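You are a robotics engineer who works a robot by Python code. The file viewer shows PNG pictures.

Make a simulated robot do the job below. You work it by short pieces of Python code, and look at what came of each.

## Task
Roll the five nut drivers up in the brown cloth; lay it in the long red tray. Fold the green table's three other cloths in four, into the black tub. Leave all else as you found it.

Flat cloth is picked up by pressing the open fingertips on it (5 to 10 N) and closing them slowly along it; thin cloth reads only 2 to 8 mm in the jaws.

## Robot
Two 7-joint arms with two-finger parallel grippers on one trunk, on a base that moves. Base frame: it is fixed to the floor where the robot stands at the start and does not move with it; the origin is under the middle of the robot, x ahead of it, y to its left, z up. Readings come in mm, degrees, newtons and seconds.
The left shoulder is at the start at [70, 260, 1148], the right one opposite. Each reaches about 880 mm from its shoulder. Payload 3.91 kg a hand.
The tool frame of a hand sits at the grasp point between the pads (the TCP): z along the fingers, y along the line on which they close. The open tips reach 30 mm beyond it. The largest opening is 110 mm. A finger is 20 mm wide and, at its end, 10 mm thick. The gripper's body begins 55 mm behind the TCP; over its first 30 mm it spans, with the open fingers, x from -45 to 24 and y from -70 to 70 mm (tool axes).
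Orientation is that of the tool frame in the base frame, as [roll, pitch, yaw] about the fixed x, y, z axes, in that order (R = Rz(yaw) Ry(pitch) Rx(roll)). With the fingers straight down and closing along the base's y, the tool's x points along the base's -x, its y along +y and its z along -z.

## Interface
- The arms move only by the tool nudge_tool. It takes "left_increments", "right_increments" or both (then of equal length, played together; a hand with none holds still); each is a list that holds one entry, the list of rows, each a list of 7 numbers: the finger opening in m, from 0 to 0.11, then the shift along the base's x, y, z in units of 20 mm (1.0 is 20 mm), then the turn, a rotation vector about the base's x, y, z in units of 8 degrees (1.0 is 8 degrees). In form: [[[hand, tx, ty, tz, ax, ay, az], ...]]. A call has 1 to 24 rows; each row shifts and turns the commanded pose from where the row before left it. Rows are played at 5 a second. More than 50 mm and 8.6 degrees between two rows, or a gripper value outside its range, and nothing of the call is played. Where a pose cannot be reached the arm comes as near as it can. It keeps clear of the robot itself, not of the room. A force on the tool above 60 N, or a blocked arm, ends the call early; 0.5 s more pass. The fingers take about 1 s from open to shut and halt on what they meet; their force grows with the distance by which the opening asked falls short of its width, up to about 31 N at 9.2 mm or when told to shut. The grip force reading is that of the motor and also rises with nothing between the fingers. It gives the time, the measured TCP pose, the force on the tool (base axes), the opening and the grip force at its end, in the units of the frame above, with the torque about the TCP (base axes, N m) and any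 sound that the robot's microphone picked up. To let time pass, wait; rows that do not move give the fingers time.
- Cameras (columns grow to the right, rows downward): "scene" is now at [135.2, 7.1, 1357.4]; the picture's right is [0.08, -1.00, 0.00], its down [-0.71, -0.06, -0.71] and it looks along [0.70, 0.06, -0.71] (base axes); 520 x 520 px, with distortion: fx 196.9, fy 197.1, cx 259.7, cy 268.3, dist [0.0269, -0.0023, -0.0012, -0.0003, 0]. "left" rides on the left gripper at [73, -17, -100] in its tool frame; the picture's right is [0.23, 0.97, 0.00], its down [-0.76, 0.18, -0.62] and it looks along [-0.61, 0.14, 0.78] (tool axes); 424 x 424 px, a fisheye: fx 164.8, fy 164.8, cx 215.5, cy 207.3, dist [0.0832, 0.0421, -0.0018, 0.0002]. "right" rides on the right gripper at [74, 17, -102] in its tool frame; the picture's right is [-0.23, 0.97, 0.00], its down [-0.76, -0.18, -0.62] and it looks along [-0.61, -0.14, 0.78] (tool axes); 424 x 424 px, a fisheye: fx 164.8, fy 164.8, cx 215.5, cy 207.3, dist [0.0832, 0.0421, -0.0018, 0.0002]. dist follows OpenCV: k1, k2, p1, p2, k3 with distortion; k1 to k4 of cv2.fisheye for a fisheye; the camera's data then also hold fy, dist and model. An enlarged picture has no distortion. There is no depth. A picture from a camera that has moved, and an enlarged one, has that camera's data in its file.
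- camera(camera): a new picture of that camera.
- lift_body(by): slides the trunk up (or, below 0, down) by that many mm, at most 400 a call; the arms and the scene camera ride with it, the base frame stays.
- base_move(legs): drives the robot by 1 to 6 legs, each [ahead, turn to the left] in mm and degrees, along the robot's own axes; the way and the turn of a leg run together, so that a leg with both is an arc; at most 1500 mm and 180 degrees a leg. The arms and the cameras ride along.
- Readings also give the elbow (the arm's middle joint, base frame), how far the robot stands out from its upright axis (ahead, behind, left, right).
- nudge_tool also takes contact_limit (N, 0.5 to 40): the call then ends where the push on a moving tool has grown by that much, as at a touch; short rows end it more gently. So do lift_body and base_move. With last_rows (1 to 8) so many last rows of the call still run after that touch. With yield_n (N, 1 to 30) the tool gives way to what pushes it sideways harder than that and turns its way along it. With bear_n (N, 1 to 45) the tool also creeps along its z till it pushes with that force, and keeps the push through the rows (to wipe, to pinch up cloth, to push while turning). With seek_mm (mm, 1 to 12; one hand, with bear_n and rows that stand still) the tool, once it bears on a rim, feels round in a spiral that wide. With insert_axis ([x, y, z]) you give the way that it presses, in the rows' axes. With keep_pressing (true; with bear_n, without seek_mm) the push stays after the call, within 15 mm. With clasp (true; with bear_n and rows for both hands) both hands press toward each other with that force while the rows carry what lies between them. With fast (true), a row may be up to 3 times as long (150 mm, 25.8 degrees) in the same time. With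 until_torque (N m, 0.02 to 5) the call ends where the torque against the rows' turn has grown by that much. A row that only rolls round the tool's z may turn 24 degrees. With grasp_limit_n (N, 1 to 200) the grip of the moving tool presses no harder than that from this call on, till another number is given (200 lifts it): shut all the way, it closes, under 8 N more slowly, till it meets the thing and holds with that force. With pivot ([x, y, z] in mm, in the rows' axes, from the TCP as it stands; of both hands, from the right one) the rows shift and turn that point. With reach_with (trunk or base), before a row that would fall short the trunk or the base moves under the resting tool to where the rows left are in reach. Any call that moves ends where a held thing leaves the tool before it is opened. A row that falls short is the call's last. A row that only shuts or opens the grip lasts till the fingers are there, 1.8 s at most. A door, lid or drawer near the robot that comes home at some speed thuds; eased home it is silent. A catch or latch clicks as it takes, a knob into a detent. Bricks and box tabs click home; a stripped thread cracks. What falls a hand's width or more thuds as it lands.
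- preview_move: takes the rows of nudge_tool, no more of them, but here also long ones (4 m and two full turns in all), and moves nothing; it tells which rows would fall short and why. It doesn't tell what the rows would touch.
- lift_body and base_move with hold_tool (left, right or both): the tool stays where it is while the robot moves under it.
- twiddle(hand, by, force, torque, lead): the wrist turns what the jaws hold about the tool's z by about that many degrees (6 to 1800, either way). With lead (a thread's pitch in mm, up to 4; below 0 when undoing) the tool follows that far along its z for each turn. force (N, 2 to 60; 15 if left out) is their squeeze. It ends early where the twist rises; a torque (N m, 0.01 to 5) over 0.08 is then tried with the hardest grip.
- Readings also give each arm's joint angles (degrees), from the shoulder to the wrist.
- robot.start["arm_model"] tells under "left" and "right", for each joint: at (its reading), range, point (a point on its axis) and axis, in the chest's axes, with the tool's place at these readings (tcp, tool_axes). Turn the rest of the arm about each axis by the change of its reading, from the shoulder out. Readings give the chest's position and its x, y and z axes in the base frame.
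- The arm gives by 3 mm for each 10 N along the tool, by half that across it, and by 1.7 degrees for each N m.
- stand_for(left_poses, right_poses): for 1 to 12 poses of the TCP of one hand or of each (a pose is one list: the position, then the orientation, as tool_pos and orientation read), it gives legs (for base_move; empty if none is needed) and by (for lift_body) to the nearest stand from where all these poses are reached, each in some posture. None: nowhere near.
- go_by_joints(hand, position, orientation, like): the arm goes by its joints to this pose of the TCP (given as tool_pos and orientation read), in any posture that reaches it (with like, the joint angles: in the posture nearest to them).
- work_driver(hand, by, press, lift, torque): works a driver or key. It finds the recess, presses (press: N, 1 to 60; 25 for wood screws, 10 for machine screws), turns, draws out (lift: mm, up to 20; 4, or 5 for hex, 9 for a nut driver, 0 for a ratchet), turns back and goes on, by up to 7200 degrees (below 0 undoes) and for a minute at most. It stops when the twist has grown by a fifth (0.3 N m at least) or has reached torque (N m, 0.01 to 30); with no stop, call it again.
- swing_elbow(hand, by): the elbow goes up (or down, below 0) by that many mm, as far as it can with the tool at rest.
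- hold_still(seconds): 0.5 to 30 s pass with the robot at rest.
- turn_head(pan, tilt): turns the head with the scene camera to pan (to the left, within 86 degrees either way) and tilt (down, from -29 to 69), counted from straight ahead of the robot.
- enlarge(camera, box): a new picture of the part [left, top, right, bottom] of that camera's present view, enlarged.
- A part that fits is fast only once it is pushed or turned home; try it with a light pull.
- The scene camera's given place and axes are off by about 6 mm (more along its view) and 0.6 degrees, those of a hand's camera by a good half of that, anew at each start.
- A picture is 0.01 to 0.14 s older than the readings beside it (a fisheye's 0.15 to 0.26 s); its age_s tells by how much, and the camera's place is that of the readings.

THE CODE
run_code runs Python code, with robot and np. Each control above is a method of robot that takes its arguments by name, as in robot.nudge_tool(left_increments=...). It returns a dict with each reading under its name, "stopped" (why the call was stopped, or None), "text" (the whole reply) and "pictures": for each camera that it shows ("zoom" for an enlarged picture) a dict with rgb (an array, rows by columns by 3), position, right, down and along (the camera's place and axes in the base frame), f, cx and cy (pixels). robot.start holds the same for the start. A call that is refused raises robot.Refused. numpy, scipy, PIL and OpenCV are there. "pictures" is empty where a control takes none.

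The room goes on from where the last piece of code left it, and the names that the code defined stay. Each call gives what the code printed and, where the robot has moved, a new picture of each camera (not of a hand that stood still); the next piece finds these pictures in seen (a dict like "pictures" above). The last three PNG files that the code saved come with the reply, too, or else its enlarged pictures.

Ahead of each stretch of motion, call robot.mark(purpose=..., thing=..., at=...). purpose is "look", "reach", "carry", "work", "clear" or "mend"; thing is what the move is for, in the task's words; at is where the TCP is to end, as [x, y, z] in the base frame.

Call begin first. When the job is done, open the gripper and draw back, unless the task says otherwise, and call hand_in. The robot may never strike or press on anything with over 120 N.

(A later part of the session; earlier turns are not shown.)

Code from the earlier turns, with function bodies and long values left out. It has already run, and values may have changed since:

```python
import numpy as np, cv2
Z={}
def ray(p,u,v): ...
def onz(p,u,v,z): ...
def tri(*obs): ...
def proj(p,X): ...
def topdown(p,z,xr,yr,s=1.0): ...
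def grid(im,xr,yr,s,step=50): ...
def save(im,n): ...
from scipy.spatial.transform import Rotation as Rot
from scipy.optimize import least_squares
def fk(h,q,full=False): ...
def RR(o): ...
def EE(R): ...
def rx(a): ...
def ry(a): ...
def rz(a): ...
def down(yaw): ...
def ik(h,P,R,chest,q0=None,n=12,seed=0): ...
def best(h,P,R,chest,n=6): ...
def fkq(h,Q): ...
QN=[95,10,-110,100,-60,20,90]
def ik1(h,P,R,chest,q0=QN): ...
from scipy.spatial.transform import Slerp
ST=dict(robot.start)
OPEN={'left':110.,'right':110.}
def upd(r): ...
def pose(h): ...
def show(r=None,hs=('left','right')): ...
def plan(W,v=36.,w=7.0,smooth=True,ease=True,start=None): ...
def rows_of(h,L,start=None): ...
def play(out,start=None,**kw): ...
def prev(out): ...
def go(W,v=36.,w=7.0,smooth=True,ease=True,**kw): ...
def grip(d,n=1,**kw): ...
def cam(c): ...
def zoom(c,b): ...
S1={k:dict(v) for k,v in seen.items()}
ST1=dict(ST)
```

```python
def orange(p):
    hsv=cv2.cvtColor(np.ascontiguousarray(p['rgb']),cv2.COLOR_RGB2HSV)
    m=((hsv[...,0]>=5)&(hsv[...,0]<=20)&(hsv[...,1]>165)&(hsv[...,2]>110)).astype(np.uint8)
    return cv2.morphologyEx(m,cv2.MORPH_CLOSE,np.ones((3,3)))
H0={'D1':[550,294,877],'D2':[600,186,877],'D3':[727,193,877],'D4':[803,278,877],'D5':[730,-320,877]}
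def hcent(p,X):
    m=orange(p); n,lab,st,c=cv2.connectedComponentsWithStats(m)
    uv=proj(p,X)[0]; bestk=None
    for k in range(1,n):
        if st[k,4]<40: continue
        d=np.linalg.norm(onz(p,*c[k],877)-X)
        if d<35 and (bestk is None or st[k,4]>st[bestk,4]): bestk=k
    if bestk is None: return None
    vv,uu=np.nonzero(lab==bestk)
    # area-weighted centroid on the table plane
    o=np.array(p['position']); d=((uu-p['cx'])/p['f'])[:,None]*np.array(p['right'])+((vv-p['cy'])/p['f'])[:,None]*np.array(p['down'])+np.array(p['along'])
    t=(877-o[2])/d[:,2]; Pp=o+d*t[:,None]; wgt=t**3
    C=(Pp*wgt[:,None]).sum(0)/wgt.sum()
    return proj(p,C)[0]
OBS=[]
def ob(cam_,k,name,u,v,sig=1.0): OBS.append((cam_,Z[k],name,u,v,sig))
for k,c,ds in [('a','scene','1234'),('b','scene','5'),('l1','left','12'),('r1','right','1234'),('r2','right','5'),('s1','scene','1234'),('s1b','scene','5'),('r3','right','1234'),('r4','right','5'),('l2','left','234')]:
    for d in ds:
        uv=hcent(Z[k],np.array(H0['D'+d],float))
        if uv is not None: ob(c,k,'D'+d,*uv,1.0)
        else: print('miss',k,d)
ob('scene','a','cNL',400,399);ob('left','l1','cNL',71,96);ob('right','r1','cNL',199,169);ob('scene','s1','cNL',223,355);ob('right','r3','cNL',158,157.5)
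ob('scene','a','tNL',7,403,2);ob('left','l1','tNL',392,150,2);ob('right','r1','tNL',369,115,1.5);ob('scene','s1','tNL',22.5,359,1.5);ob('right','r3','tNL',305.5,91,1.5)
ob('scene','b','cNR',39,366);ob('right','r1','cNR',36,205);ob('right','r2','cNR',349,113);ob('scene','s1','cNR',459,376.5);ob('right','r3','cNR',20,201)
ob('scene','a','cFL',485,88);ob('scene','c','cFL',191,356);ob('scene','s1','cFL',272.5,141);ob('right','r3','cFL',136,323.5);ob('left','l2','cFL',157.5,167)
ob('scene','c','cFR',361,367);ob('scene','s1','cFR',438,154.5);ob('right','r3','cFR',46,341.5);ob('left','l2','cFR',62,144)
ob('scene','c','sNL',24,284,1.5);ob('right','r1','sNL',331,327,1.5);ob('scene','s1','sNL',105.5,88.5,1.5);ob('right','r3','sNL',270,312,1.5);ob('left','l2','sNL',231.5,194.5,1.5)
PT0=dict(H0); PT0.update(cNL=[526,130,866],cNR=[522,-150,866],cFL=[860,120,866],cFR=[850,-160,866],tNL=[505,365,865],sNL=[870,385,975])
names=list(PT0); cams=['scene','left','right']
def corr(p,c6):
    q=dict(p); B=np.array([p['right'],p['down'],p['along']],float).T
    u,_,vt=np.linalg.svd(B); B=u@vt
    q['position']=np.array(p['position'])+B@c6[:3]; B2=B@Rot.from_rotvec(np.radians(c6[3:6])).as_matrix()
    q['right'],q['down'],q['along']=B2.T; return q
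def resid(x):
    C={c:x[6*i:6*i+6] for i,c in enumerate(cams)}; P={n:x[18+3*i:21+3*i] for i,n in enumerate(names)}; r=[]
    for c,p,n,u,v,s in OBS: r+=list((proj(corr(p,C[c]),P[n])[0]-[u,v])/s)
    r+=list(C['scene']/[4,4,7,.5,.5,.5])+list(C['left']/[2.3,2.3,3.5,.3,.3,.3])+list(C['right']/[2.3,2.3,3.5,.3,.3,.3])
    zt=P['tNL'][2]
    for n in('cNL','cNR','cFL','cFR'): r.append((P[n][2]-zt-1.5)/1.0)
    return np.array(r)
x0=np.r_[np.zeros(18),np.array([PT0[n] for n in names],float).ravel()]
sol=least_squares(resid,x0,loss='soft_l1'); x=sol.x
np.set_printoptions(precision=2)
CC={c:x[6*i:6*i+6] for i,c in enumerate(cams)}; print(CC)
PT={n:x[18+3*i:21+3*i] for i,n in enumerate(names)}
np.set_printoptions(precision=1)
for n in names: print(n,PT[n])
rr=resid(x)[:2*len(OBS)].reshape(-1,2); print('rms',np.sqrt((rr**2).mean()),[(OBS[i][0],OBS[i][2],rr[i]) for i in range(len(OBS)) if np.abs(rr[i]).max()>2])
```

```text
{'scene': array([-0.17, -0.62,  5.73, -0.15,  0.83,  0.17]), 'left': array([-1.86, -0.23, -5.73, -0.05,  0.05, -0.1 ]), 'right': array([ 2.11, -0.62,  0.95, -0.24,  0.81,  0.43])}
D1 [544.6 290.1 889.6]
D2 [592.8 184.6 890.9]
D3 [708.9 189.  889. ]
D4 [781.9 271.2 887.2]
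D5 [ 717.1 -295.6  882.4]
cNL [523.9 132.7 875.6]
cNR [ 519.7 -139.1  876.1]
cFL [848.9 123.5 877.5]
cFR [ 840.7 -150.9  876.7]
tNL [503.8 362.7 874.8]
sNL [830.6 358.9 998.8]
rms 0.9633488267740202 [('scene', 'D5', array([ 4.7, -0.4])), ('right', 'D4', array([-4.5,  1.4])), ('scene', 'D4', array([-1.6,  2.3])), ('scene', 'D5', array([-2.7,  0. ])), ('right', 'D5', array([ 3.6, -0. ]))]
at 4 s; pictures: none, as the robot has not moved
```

```python
Z['r5']=zoom('right',[165,135,385,250])
for k in('s1c','r5','s1b'): save(cv2.resize(Z[k]['rgb'],None,fx=2,fy=2,interpolation=cv2.INTER_CUBIC),k+'.png')
```

```text
at 4 s; pictures: s1c.png, r5.png, s1b.png
```

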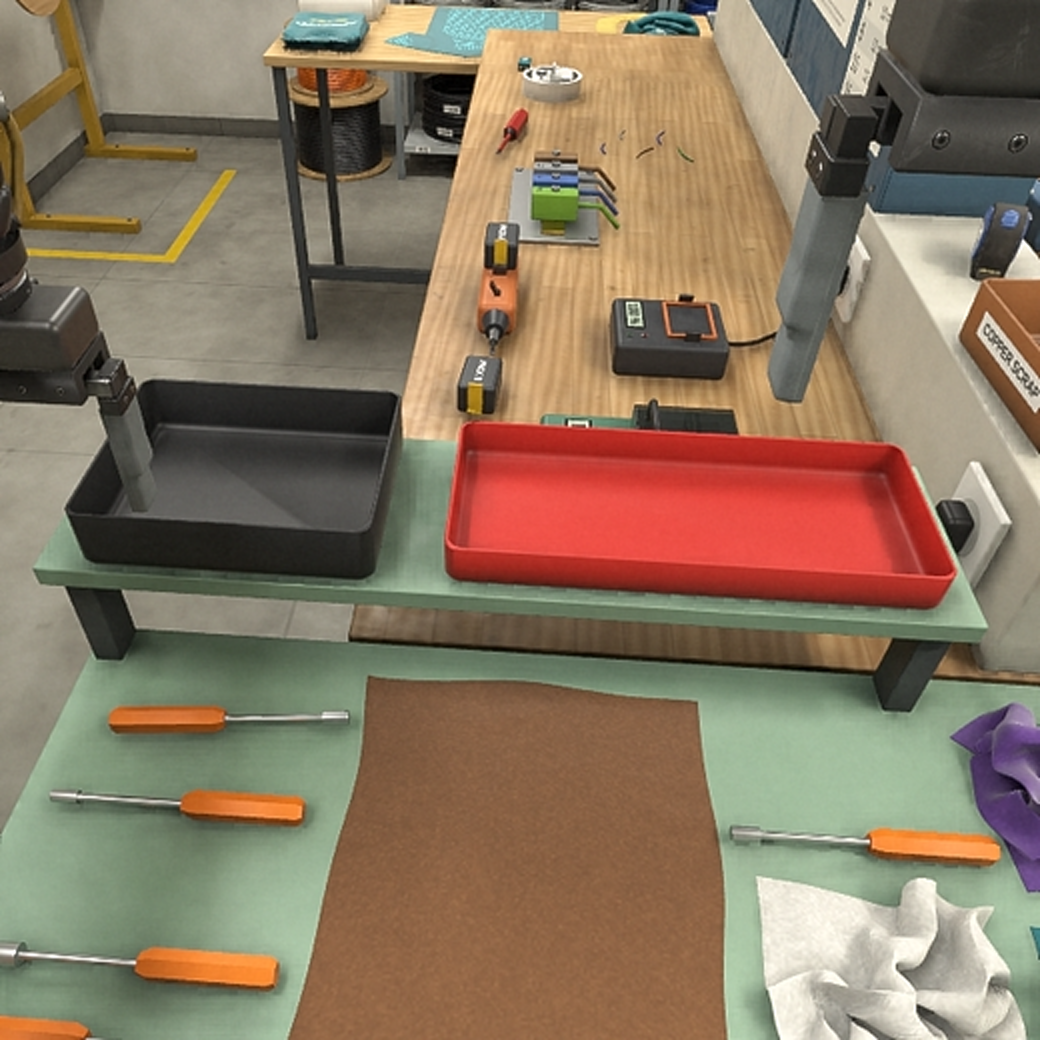

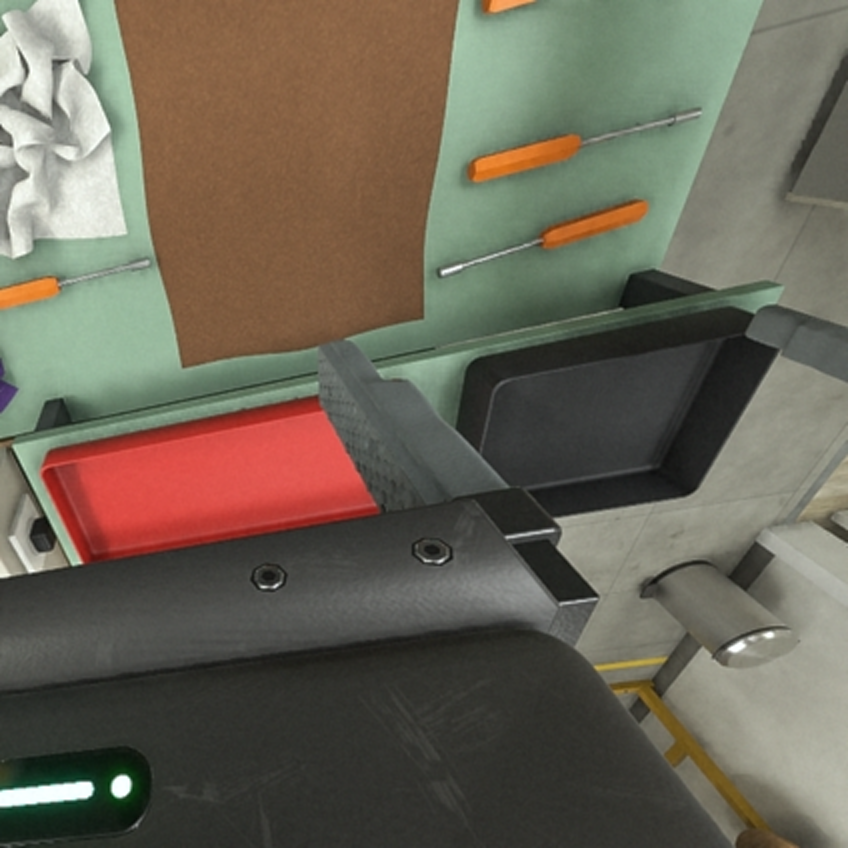

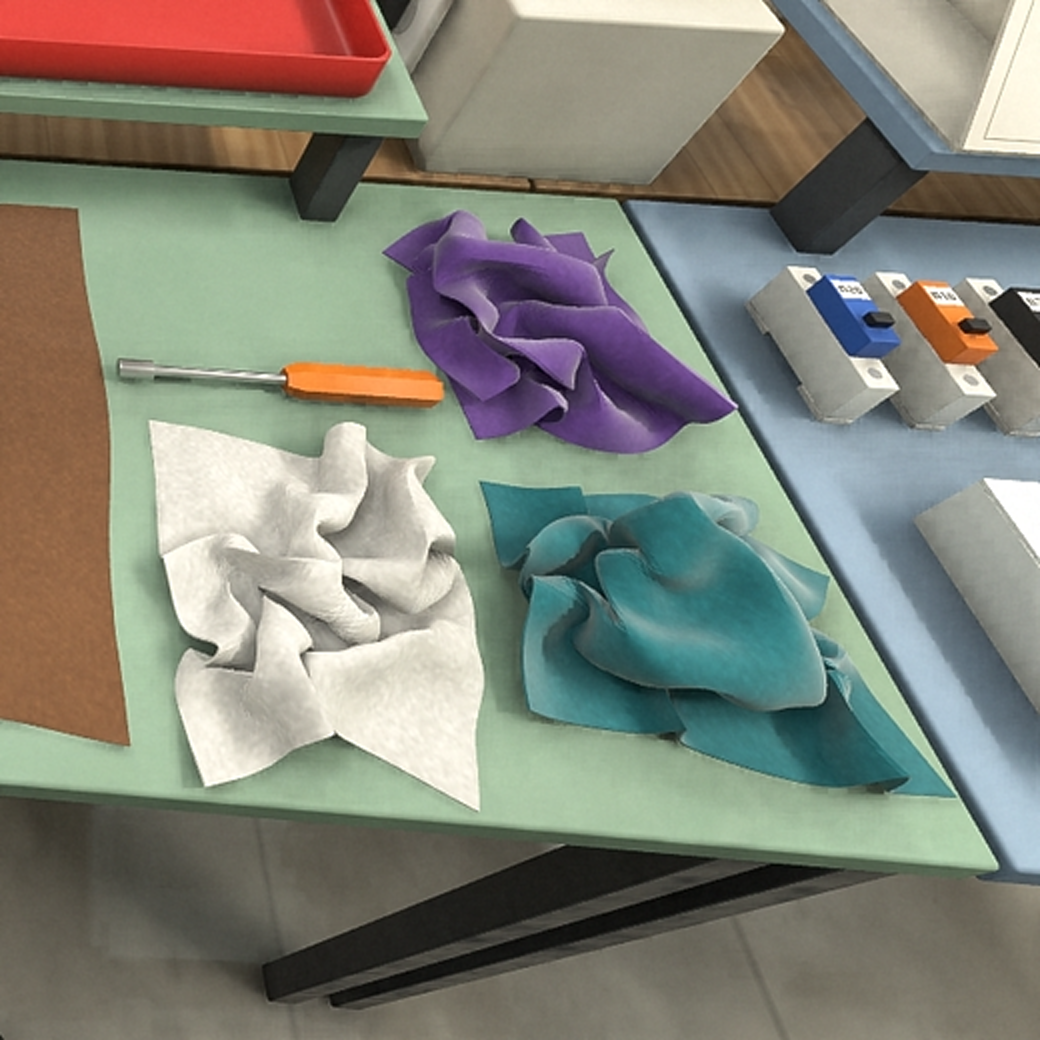

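```python
OBS=[o for o in OBS if not((o[2]=='D5' and o[1] is Z['b']) or (o[2]=='D4' and o[1] is Z['r1']) or (o[2]=='D5' and o[1] is Z['r2']))]
ob('scene','c','sNR',505,309,1.5);ob('scene','s1c','sNR',493.5,313.5,1.5);ob('right','r5','sNR',5.5,220,1.5);ob('scene','s1b','sNR',214,60.5,1.5);ob('scene','b','sNR',224,50,1.5)
ob('scene','s1c','sNL',16.5,284.5,1.5);ob('right','r5','sNL',391,143,1.5)
ob('scene','b','w1',54,228);ob('right','r2','w1',349,239);ob('scene','s1b','w1',74.5,210);ob('right','r5','w1',63.5,118);ob('right','r3','w1',25.5,292)
ob('scene','b','w2',245,396);ob('right','r2','w2',211,133);ob('scene','s1b','w2',239.5,405.5)
ob('right','r5','cFR',91,183.5);ob('right','r5','cFL',211.5,159.5);ob('scene','s1b','cNR',65,372.5);ob('scene','s1b','cFR',39,104.5)
PT0.update(sNR=[830,-320,999],w1=[690,-175,877],w2=[505,-300,877]); names=list(PT0)
x0=np.r_[np.zeros(18),np.array([PT0[n] for n in names],float).ravel()]
sol=least_squares(resid,x0,loss='soft_l1'); x=sol.x
np.set_printoptions(precision=2)
CC={c:x[6*i:6*i+6] for i,c in enumerate(cams)}; print(CC)
PT={n:x[18+3*i:21+3*i] for i,n in enumerate(names)}
np.set_printoptions(precision=1)
for n in names: print(n,PT[n])
rr=resid(x)[:2*len(OBS)].reshape(-1,2); print('rms',np.sqrt((rr**2).mean()),[(OBS[i][0],OBS[i][2],rr[i]) for i in range(len(OBS)) if np.abs(rr[i]).max()>2])
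def cs(k,c='scene'): return corr(Z[k],CC[c])
print('tub rim NL',tri((cs('c'),41,249),(cs('s1c'),33,256)))
print('tub rim NR',tri((cs('c'),198,257),(cs('s1c'),183,267),(cs('r5','right'),234,181)))
print('tub rim FR',tri((cs('c'),208,210),(cs('s1c'),200,197)))
print('tub rim FL',tri((cs('c'),78,205),(cs('s1c'),71,191),(cs('r5','right'),346,248)))
print('tray rim NL',tri((cs('c'),233,266),(cs('s1c'),223,273)))
print('tray rim NR',tri((cs('c'),489,277),(cs('s1c'),477,288),(cs('r5','right'),21,226)))
print('tray rim FL',tri((cs('c'),239,225),(cs('s1c'),231,211)))
print('tray rim FR',onz(cs('s1c'),449,223,1030))
```

```text
{'scene': array([-0.  , -1.28,  6.07, -0.2 ,  0.8 ,  0.15]), 'left': array([-1.98, -0.33, -5.92, -0.06,  0.08, -0.1 ]), 'right': array([ 2.35, -0.78,  0.93, -0.26,  0.83,  0.38])}
D1 [544.4 290.  889.7]
D2 [592.6 184.6 891. ]
D3 [708.6 189.1 889. ]
D4 [782.9 271.5 886.1]
D5 [ 716.1 -298.2  884.5]
cNL [523.7 132.6 875.7]
cNR [ 519.7 -139.2  876.4]
cFL [848.1 123.5 877.7]
cFR [ 840.5 -150.2  876.9]
tNL [503.5 362.5 875. ]
sNL [830.8 359.4 998.3]
sNR [ 825.1 -328.6  994.6]
w1 [ 689.5 -174.8  874.5]
w2 [ 505.1 -296.4  873. ]
rms 0.5374873518466367 [('scene', 'D4', array([-1.4,  2.1]))]
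tub rim NL (array([ 839. ,  323. , 1048.2]), [0.9, 0.9])
tub rim NR (array([ 818.9,   98. , 1050.7]), [4.7, 10.9, 15.4])
tub rim FR (array([1006.1,  107.1, 1049.3]), [0.0, 0.0])
tub rim FL (array([1013.5,  324. , 1047.8]), [2.4, 2.9, 2.4])
tray rim NL (array([ 837.4,   54.5, 1035.7]), [0.3, 0.3])
tray rim NR (array([ 814.2, -283.2, 1047.3]), [2.2, 4.4, 2.4])
tray rim FL (array([ 996.7,   55.9, 1031.2]), [0.6, 0.6])
tray rim FR [ 992.5 -298.4 1030. ]
at 4 s; pictures: none, as the robot has not moved
```

```python
def totool(h,X,st=None):
    st=st or ST; return RR(st[h+'_orientation']).T@(np.array(X)-np.array(st[h+'_tool_pos']))
p=corr(S1['left'],CC['left'])
for nm,uv,xs in [('body L',(69,325),(15,25,32)),('body R',(350,330),(15,25,32)),('body topL',(92,264),(24,30)),('body topR',(330,282),(24,30)),('rail L',(97,232),(15,24)),('rail R',(322,255),(15,24)),('tipL',(157,167),(8,10)),('tipR',(273,191),(8,10))]:
    o,d=ray(p,*uv); o=totool('left',o,ST1); d=RR(ST1['left_orientation']).T@d
    print(nm,[o+d*(xx-o[0])/d[0] for xx in xs])
ps=corr(S1['scene'],CC['scene'])
zz=zoom('scene',[320,40,500,235]); Z['rh']=zz
save(cv2.resize(zz['rgb'],None,fx=1.6,fy=1.6),'a.png')
s1=cs('s1'); s1b=cs('s1b')
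for nm,p,a in [('D1',s1,[(113,638),(267,648),(426,663)]),('D2',s1,[(458,580),(314,571),(161,561)]),('D3',s1,[(483,418),(358,411),(227,402)]),('D4',s1,[(286,327),(403,325),(527,323)]),('D5',s1b,[(444,388),(285,378),(118,368)])]:
    print(nm,[onz(p,u/2,v/2,886) for u,v in a])
```

```text
body L [array([ 15. , -54.4, -97.2]), array([ 25. , -49. , -98.2]), array([ 32. , -45.3, -98.9])]
body R [array([ 15. ,  56.1, -95.2]), array([ 25. ,  43.6, -96.5]), array([ 32. ,  34.8, -97.4])]
body topL [array([ 24. , -51.7, -78.3]), array([ 30. , -48.2, -81.2])]
body topR [array([ 24. ,  45.2, -74.9]), array([ 30. ,  37.6, -78.1])]
rail L [array([ 15. , -63. , -58.1]), array([ 24. , -56.9, -64.7])]
rail R [array([ 15. ,  60.7, -51.5]), array([ 24. ,  48.8, -59.1])]
tipL [array([  8. , -57.8,  27.1]), array([ 10. , -56.7,  23.3])]
tipR [array([ 8. , 52.1, 27. ]), array([10. , 50. , 23.2])]
D1 [array([545.5, 338.4, 886. ]), array([546.4, 244.3, 886. ]), array([544.7, 147.6, 886. ])]
D2 [array([594.5, 139.5, 886. ]), array([593.7, 231.6, 886. ]), array([593.1, 330.8, 886. ])]
D3 [array([711.2, 147. , 886. ]), array([710.4, 238.4, 886. ]), array([710.9, 335.8, 886. ])]
D4 [array([780.7, 316.9, 886. ]), array([789.4, 226.3, 886. ]), array([798.5, 129.5, 886. ])]
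D5 [array([ 715.3, -346.3,  886. ]), array([ 715.2, -255.1,  886. ]), array([ 714.8, -158.1,  886. ])]
at 4 s; pictures: a.png
```

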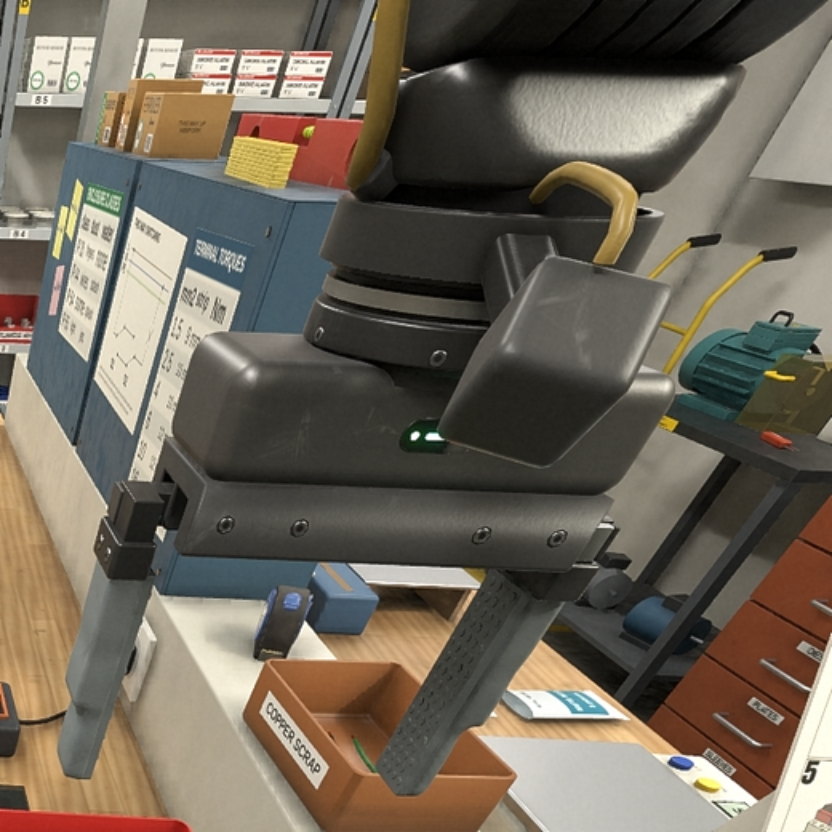

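```python
def chest(): return np.array(ST['chest position'],float)
e,m,qt=ik1('right',[705,-241,1000],down(270),chest()); print(e,m,qt)
q0=np.array(ST['right_joint angles'])
for a in np.linspace(0,1,9):
    P,T=fk('right',q0+(qt-q0)*a); print(P+chest(),T[:,2].round(2)*100)
xr=(500,860); yr=(-400,380)
im=topdown(cs('s1'),886,(500,860),(100,380),2.5); save(grid(im,(500,860),(100,380),2.5),'a.png')
im=topdown(cs('s1b'),886,(660,780),(-380,-130),3); save(grid(im,(660,780),(-380,-130),3),'b.png')
```

```text
0.00021275094184008126 19.228776074487953 [ 112.2   32.1 -121.5  116.2  -64.8    8.6   80.9]
[ 662.8 -145.5 1310.4] [   0.   -0. -100.]
[ 681.5 -149.2 1271.9] [  -1.    3. -100.]
[ 696.1 -154.9 1232.7] [  -1.    5. -100.]
[ 707. -163. 1193.] [  -1.    7. -100.]
[ 714.  -173.6 1153.2] [  -1.    7. -100.]
[ 717.3 -186.6 1113.6] [  -1.    7. -100.]
[ 716.9 -202.2 1074.6] [  -1.    5. -100.]
[ 712.8 -220.3 1036.6] [  -0.    3. -100.]
[ 705. -241. 1000.] [  -0.    0. -100.]
at 4 s; pictures: a.png, b.png
```

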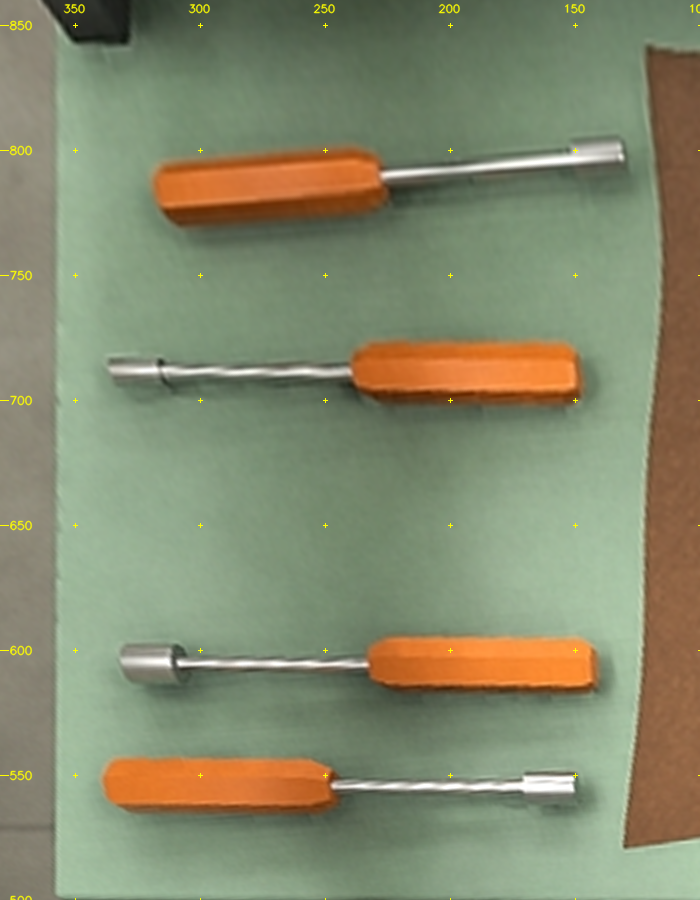

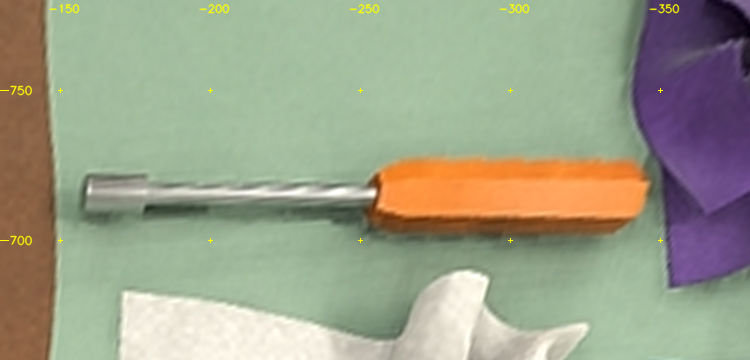

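```python
robot.mark(purpose='reach',thing='nut drivers',at=[713,-241,985])
show(upd(robot.go_by_joints(hand='right',position=[713,-241,985],orientation=[180,0,-90],like=[float(a) for a in qt])),['right'])
robot.mark(purpose='reach',thing='nut drivers',at=[710,252,940])
W={'left':[([715,255,1010],down(98),34),([710,252,940],down(90),26)],'right':[([714,-241,960],down(270),34),([715,-241,940],down(270),26)]}
o=plan(W,w=8); print(prev(o)); show(play(o))
```

```text
right pos [712.9, -241.4, 984.7] ori [-179.9, 0.0, -90.2] F [-0.1, 0.2, 0.1] gap 109.9 grip 0.1 q [108, 32, -119, 114, -65, 6, 79]
every row is in reach
  left pos [710.0, 253.0, 939.9] ori [-180.0, -0.2, 90.0] F [0.0, 0.0, 0.1] gap 27.6 grip 0.0 q [105, 32, -125, 113, -60, 2, 77]
  right pos [715.4, -241.2, 939.8] ori [179.9, -0.1, -89.8] F [0.0, 0.0, 0.0] gap 27.6 grip 0.0 q [103, 31, -121, 110, -63, 2, 76]
  | left joints allow a turn about the tool's z of: [250.0, -100.0]
  | right joints allow a turn about the tool's z of: [100.0, -250.0]
at 13 s; pictures: scene, right, left
```

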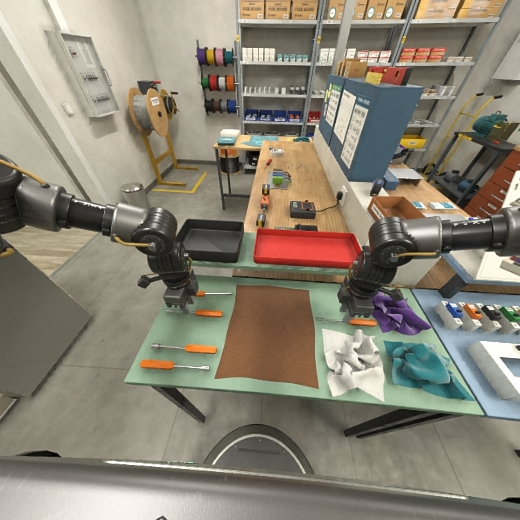

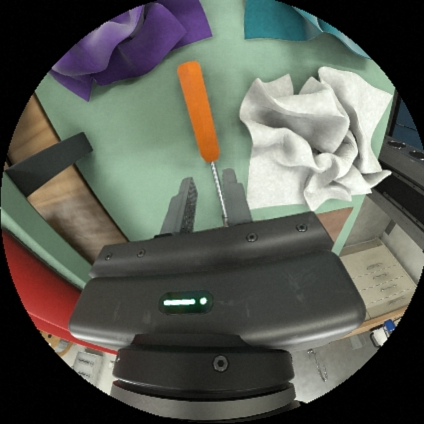

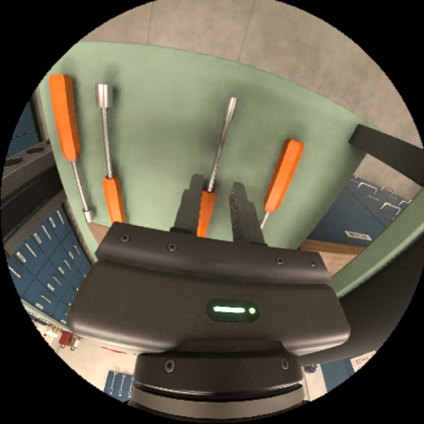

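```python
TZ=875.
def camc(c): return corr(cam(c),CC[c])
def zoomc(c,b): return corr(zoom(c,b),CC[c])
def zoomat(c,X,half):
    p=camc(c); X=np.array(X,float)
    pts=np.array([X+[a*half,b*half,0] for a in(-1,0,1) for b in(-1,0,1)]); uv=proj(p,pts); n=p['rgb'].shape[0]
    b=[max(uv[:,0].min(),0),max(uv[:,1].min(),0),min(uv[:,0].max(),n-1),min(uv[:,1].max(),n-1)]
    return zoomc(c,b)
def td(c,X,half,s=None,name='a.png',step=None,z=None):
    p=zoomat(c,X,half); s=s or 400/half; xr=(X[0]-half,X[0]+half); yr=(X[1]-half,X[1]+half)
    im=grid(topdown(p,X[2] if z is None else z,xr,yr,s),xr,yr,s,step or (50 if half>110 else 20)); 
    if name: save(im,name)
    return p,im
pl,_=td('left',[710,270,886],80,name='a.png'); pr,_=td('right',[715,-270,886],80,name='b.png')
for h,p in(('left',pl),('right',pr)):
    P,R=pose(h); g=ST[h+'_finger_gap']/2
    print(h,[onz(p,*proj(p,P+R@np.array([10,s*g,30]))[0],886) for s in(-1,1)])
```

```text
left [array([697.4, 251.5, 886. ]), array([729.9, 251.5, 886. ])]
right [array([ 735.1, -239.6,  886. ]), array([ 702.5, -239.6,  886. ])]
at 13 s; pictures: a.png, b.png
```

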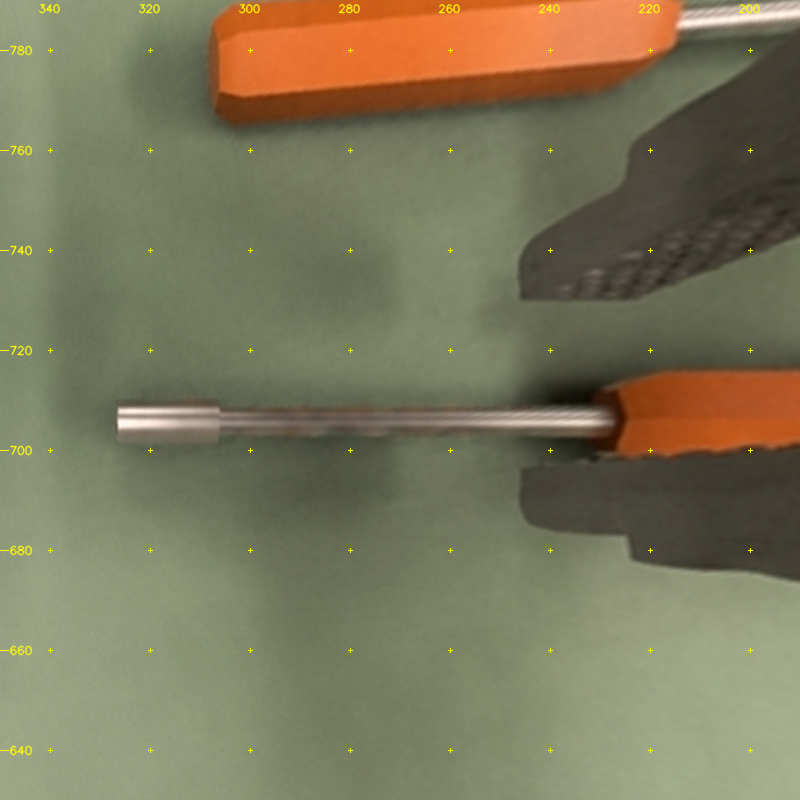

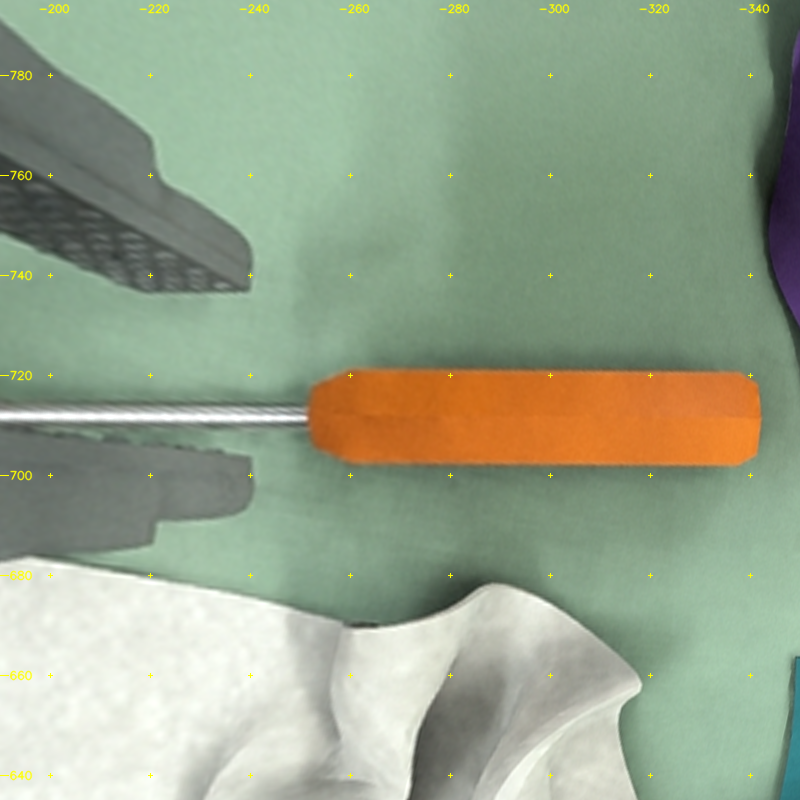

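```python
PL0,PR0=pl,pr; STh=dict(ST)
robot.mark(purpose='reach',thing='nut drivers',at=[707,251,905])
r=go({'left':[([707.5,251,917],down(90),24)],'right':[([712,-238,917],down(270),24)]},v=15)
r=go({'left':[([707.5,251,895],down(90),24)],'right':[([712,-238,895],down(270),24)]},v=2.0,ease=False,contact_limit=3); show(r)
```

```text
STOPPED: stopped in row 6 (left hand): the force on the tool changed by as much as was asked; the commanded pose now lies on the row's line, as far along as the tool got
  left pos [707.6, 250.6, 910.3] ori [179.9, 0.3, 90.0] F [-0.3, 0.3, 0.6] gap 24.5 grip 0.3 q [101, 32, -124, 111, -59, -1, 76]
  right pos [711.6, -237.6, 910.0] ori [179.9, 0.0, -89.8] F [0.1, 0.0, 0.4] gap 24.5 grip 0.1 q [99, 30, -121, 109, -62, 0, 76]
  | left joints allow a turn about the tool's z of: [250.0, -100.0]
  | right joints allow a turn about the tool's z of: [100.0, -250.0]
  | stopped in row 6 (left hand): the force on the tool changed by as much as was asked; the commanded pose now lies on the row's line, as far along as the tool got
at 15 s; pictures: scene, right, left
```

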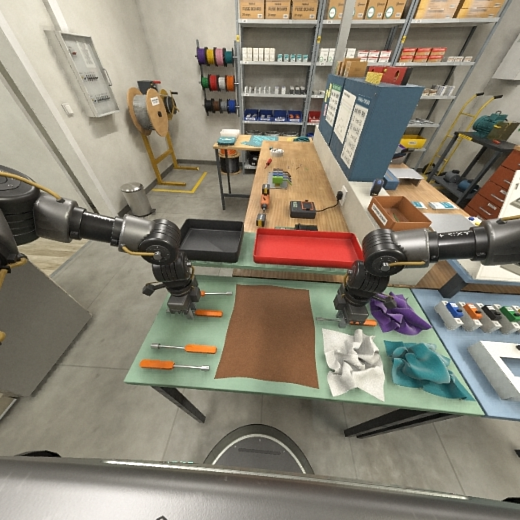

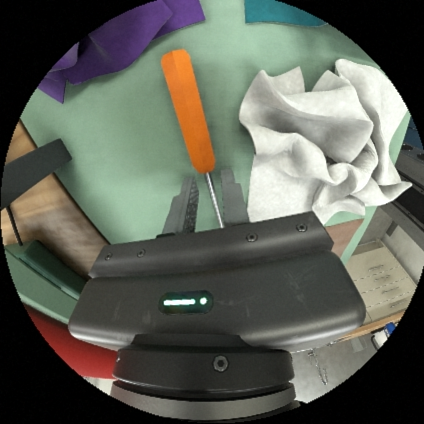

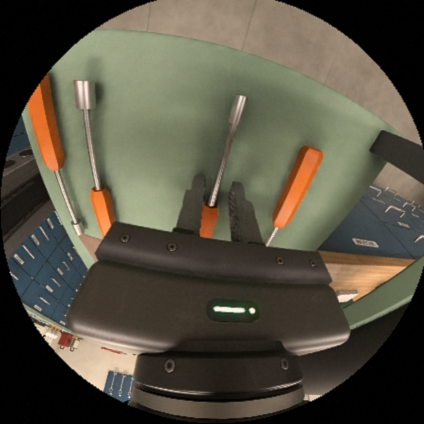

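```python
TZ=880.
def raw(p,c):  # undo the correction of a corrected picture
    c6=CC[c]; B2=np.array([p['right'],p['down'],p['along']]).T; B=B2@Rot.from_rotvec(np.radians(c6[3:6])).as_matrix().T
    q=dict(p); q['position']=p['position']-B@c6[:3]; q['right'],q['down'],q['along']=B.T; return q
Z['pl0']=raw(PL0,'left'); Z['pr0']=raw(PR0,'right')
def obtd(c,k,p,name,x_,y_,sig=1.5): ob(c,k,name,*proj(p,[x_,y_,886])[0],sig)
obtd('left','pl0',PL0,'D3s',705.2,326.5); obtd('left','pl0',PL0,'D3j',706.3,227); obtd('left','pl0',PL0,'D4b',777,307,4)
obtd('right','pr0',PR0,'D5j',712.2,-251.5,3); obtd('right','pr0',PR0,'D5b',711.7,-342,3)
ob('scene','s1','D3s',114,201);ob('scene','s1','D3j',179.5,205.5);ob('scene','s1','D4b',143.5,163.5,2)
ob('scene','s1b','D5j',143,189,2);ob('scene','s1b','D5b',221,194,2)
ob('right','r5','D3s',350.5,57);ob('right','r5','D3j',290,71.5);ob('left','l2','D3s',231.5,135.5);ob('left','l2','D3j',196.5,126.5)
PT0.update(D3s=[708,332,890],D3j=[708,235,890],D4b=[780,312,890],D5j=[712,-252,890],D5b=[712,-343,890]); names=list(PT0)
KN=[]
P,R=np.array(STh['left_tool_pos']),RR(STh['left_orientation']); g=STh['left_finger_gap']/2
for xx,X in [(696.5,P+R@np.array([10,-g,30])),(730.2,P+R@np.array([10,g,30]))]:
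    X=X; KN.append(('left',Z['pl0'],X,proj(PL0,[xx,246,886])[0]))
if KN[0][2][0]>KN[1][2][0]: KN[0],KN[1]=(KN[0][:2]+(KN[1][2],KN[0][3])),(KN[1][:2]+(KN[0][2],KN[1][3]))
P,R=np.array(STh['right_tool_pos']),RR(STh['right_orientation'])
Xs=sorted([P+R@np.array([10,s*g,30]) for s in(-1,1)],key=lambda a:a[0])
for xx,X in zip((703.5,736.8),Xs): KN.append(('right',Z['pr0'],X,proj(PR0,[xx,-240,886])[0]))
def resid2(x):
    r=list(resid(x)); C={c:x[6*i:6*i+6] for i,c in enumerate(cams)}; P={n:x[18+3*i:21+3*i] for i,n in enumerate(names)}
    for c,p,X,uv in KN: r+=list((proj(corr(p,C[c]),X)[0]-uv)/1.5)
    r.append((P['tNL'][2]-880)/0.3)
    for n in('D3s','D3j','D4b','D5j','D5b'): r.append((P[n][2]-889.5)/1.0)
    return np.array(r)
x0=np.r_[np.zeros(18),np.array([PT0[n] for n in names],float).ravel()]
sol=least_squares(resid2,x0,loss='soft_l1'); x=sol.x
np.set_printoptions(precision=2)
CC={c:x[6*i:6*i+6] for i,c in enumerate(cams)}; print(CC)
PT={n:x[18+3*i:21+3*i] for i,n in enumerate(names)}
np.set_printoptions(precision=1)
for n in names: print(n,PT[n])
rr=resid(x)[:2*len(OBS)].reshape(-1,2); print('rms',np.sqrt((rr**2).mean()),[(OBS[i][0],OBS[i][2],rr[i]) for i in range(len(OBS)) if np.abs(rr[i]).max()>2]); print(resid2(x)[-14:])
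pl,_=td('left',[680,250,889.5],160,name='a.png',step=20); pr,_=td('right',[715,-270,889.5],80,name='b.png')
```

```text
{'scene': array([-1.13, -0.08,  1.2 , -0.22,  0.93,  0.04]), 'left': array([ -0.82,  -3.53, -10.9 ,  -0.1 ,  -0.09,  -0.29]), 'right': array([ 4.18,  0.44, -3.91,  0.01,  0.52,  0.11])}
D1 [539.3 288.8 892.2]
D2 [587.6 183.5 893.7]
D3 [703.5 188.  891.7]
D4 [777.7 270.4 888.5]
D5 [ 711.7 -299.2  887.9]
cNL [518.7 131.7 879.1]
cNR [ 514.8 -139.6  880.9]
cFL [841.6 122.2 881.9]
cFR [ 834.8 -150.7  881.5]
tNL [498.1 359.5 879.8]
sNL [826.6 359.  999.1]
sNR [ 820.9 -329.3  998. ]
w1 [ 684.7 -175.5  878. ]
w2 [ 500.7 -297.2  876.5]
D3s [704.3 332.1 890.3]
D3j [704.7 235.6 890.6]
D4b [775.  313.1 889.6]
D5j [ 710.6 -255.   889.7]
D5b [ 710.5 -344.9  889.6]
rms 0.6019722298998964 [('scene', 'D4', array([-1.6,  2.3]))]
[ 1.6  0.  -0.  -0.2 -0.3  0.8  1.4  0.4 -0.5  0.8  1.1  0.1  0.2  0.1]
at 15 s; pictures: a.png, b.png
```

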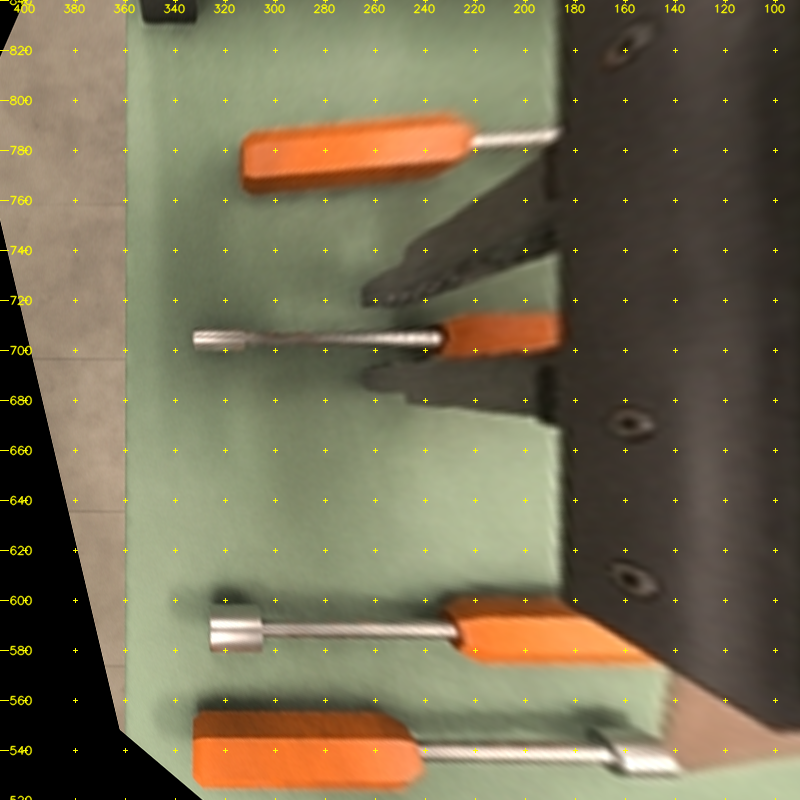

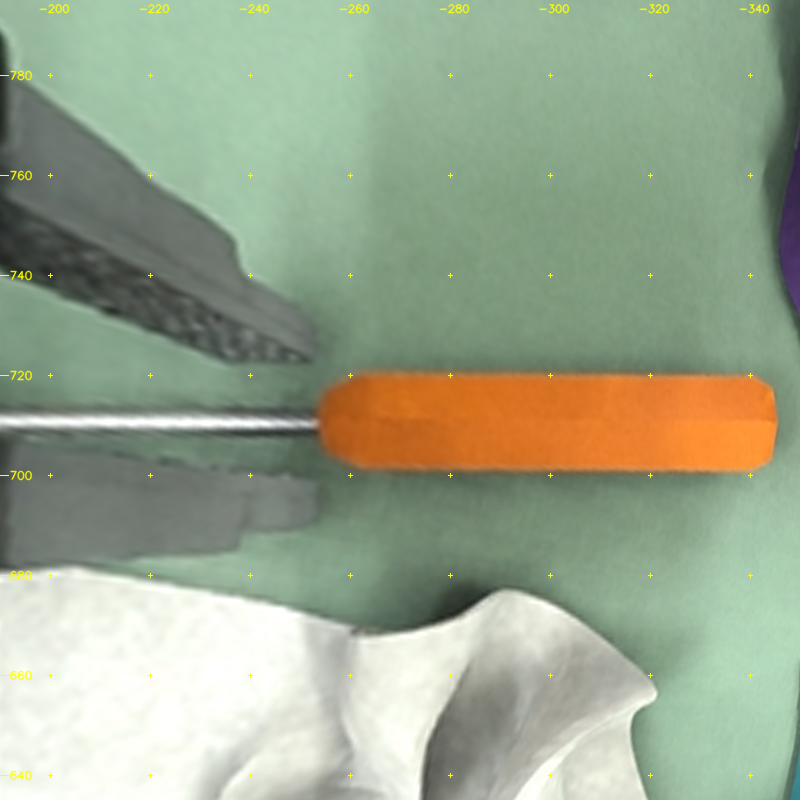

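```python
robot.mark(purpose='reach',thing='nut drivers',at=[705,251,912])
r=go({'left':[([705,250.6,912],down(90),0)],'right':[([710.8,-237.6,912],down(270),0)]},v=2,ease=False)
r=grip({'left':0,'right':0}); show(r)
robot.mark(purpose='carry',thing='nut drivers',at=[687,5.6,915])
W={'left':[([705,248,960],None,0),([688,20,962],None,0),([687,5.6,935],None,0),([687,5.6,915],None,0)],
   'right':[([710.8,-237.6,965],None,0),([695,-230,985],None,0),([690,-230,985],None,0),([690,-230,985],None,0)]}
r=go(W,v=[30,42,25,12]); show(r)
```

```text
left pos [704.7, 251.1, 911.7] ori [-180.0, -0.3, 90.0] F [-0.3, 0.1, 0.2] gap 4.6 grip 31.5 q [101, 32, -124, 112, -60, -1, 76]
  right pos [711.1, -238.5, 911.5] ori [179.9, 0.0, -90.3] F [0.1, 0.2, 0.1] gap 4.8 grip 30.7 q [99, 30, -121, 110, -62, 0, 76]
  | left joints allow a turn about the tool's z of: [250.0, -100.0]
  | right joints allow a turn about the tool's z of: [100.0, -250.0]
  left pos [687.1, 5.0, 914.9] ori [-179.9, -0.3, 90.0] F [-0.1, 0.0, -0.3] gap 4.6 grip 31.0 q [97, -2, -115, 97, -63, 4, 99]
  right pos [690.5, -229.9, 985.6] ori [-179.9, 0.1, -90.3] F [0.1, 0.3, -0.7] gap 4.8 grip 31.3 q [108, 32, -116, 119, -67, 5, 84]
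  | left joints allow a turn about the tool's z of: [280.0, -70.0]
  | right joints allow a turn about the tool's z of: [90.0, -260.0]
at 19 s; pictures: scene, right, left
```

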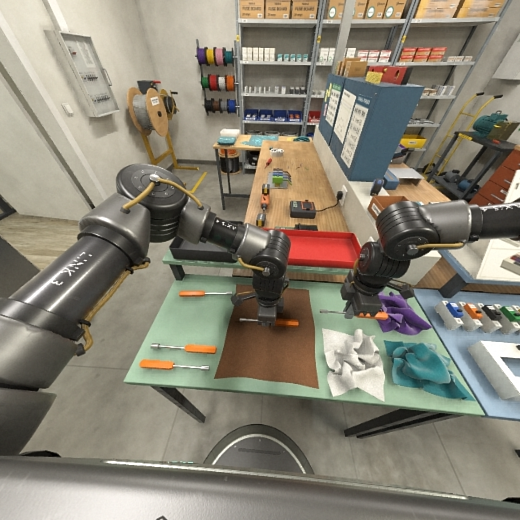

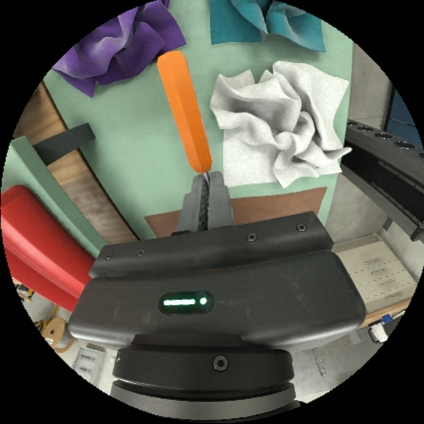

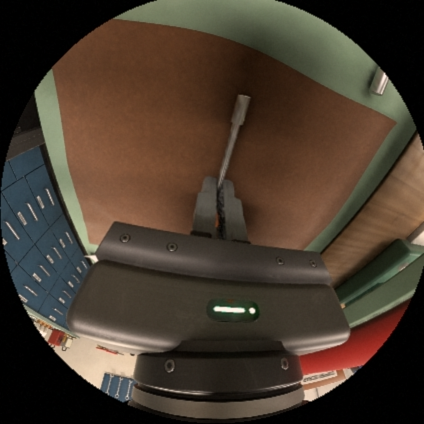

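```python
Z['wh0']=zoomc('right',[195,45,365,205]); Z['pu0']=zoomc('right',[40,0,200,110])
robot.mark(purpose='clear',thing='nut drivers',at=[687,5,960])
r=go({'left':[([687,5,913.5],None,14)]},v=2,ease=False); r=grip({'left':14})
robot.mark(purpose='carry',thing='nut drivers',at=[665,6.4,914])
W={'left':[([687,8,958],down(90),16),([640,150,975],None,22),([590,242,955],None,24),([588,244.5,930],None,24),([588,244.5,912],None,24)],
   'right':[([688,-222,985],down(270),0),([675,-110,975],None,0),([665,2,955],None,0),([665,6.4,932],None,0),([665,6.4,914],None,0)]}
r=go(W,v=[28,42,42,22,11]); show(r)
```

```text
left pos [588.0, 245.1, 911.3] ori [-179.8, 0.0, 90.0] F [-0.1, 0.1, 0.2] gap 23.5 grip 0.0 q [98, 34, -122, 136, -65, -14, 96]
  right pos [664.6, 7.0, 914.0] ori [-180.0, 0.1, -89.8] F [-0.2, 0.1, -0.5] gap 4.8 grip 30.7 q [96, -4, -114, 100, -64, 2, 103]
  | left joints allow a turn about the tool's z of: [270.0, -70.0]
  | right joints allow a turn about the tool's z of: [70.0, -290.0]
at 23 s; pictures: scene, right, left, 042_zoom.png, 043_zoom.png
```

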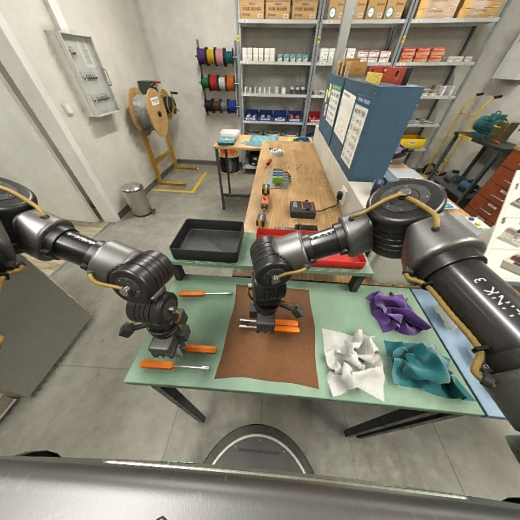

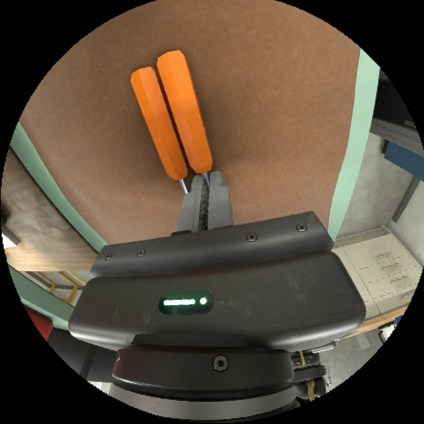

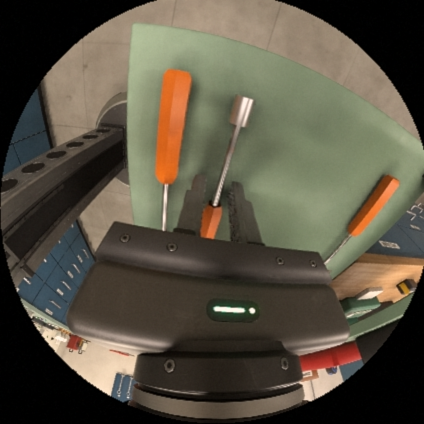

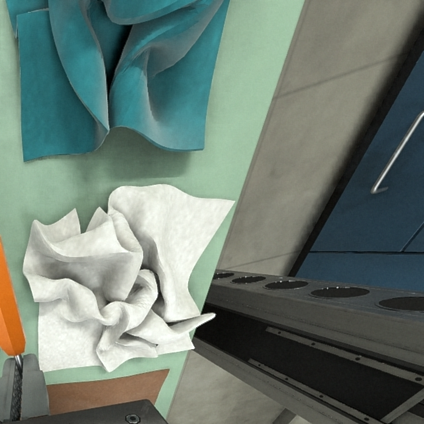

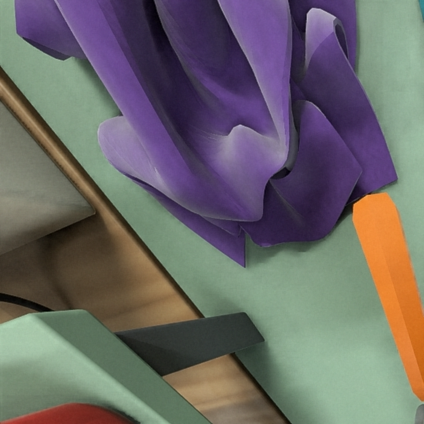

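```python
robot.mark(purpose='reach',thing='nut drivers',at=[588,245,912])
r=grip({'left':0,'right':13}); show(r)
robot.mark(purpose='carry',thing='nut drivers',at=[641.5,6.5,914])
W={'right':[([664.6,4,958],down(270),14),([615,-130,985],None,26),([570,-200,985],None,34),([570,-200,985],None,34),([570,-200,985],None,34)],
   'left':[([588,243,955],down(90),0),([612,150,972],None,0),([640,12,955],None,0),([641.5,6.5,932],None,0),([641.5,6.5,914],None,0)]}
r=go(W,v=[28,42,42,22,11]); show(r)
```

```text
left pos [588.1, 245.2, 912.1] ori [-179.8, 0.0, 90.0] F [-0.1, 0.1, 0.2] gap 4.8 grip 31.0 q [98, 34, -122, 136, -65, -14, 96]
  right pos [664.8, 7.0, 914.1] ori [-180.0, 0.1, -89.8] F [-0.1, 0.1, 0.2] gap 12.7 grip 0.0 q [96, -4, -114, 100, -64, 2, 102]
  | left joints allow a turn about the tool's z of: [270.0, -70.0]
  | right joints allow a turn about the tool's z of: [70.0, -290.0]
  left pos [641.1, 6.1, 913.7] ori [179.8, 0.0, 90.0] F [-0.4, 0.1, -0.2] gap 4.8 grip 31.0 q [97, -2, -115, 107, -63, 0, 108]
  right pos [569.4, -200.1, 985.2] ori [-180.0, 0.0, -90.0] F [0.2, 0.3, -0.1] gap 34.1 grip 0.0 q [119, 18, -133, 143, -47, -6, 111]
  | left joints allow a turn about the tool's z of: [290.0, -60.0]
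  | right joints allow a turn about the tool's z of: [60.0, -280.0]
at 27 s; pictures: scene, right, left
```

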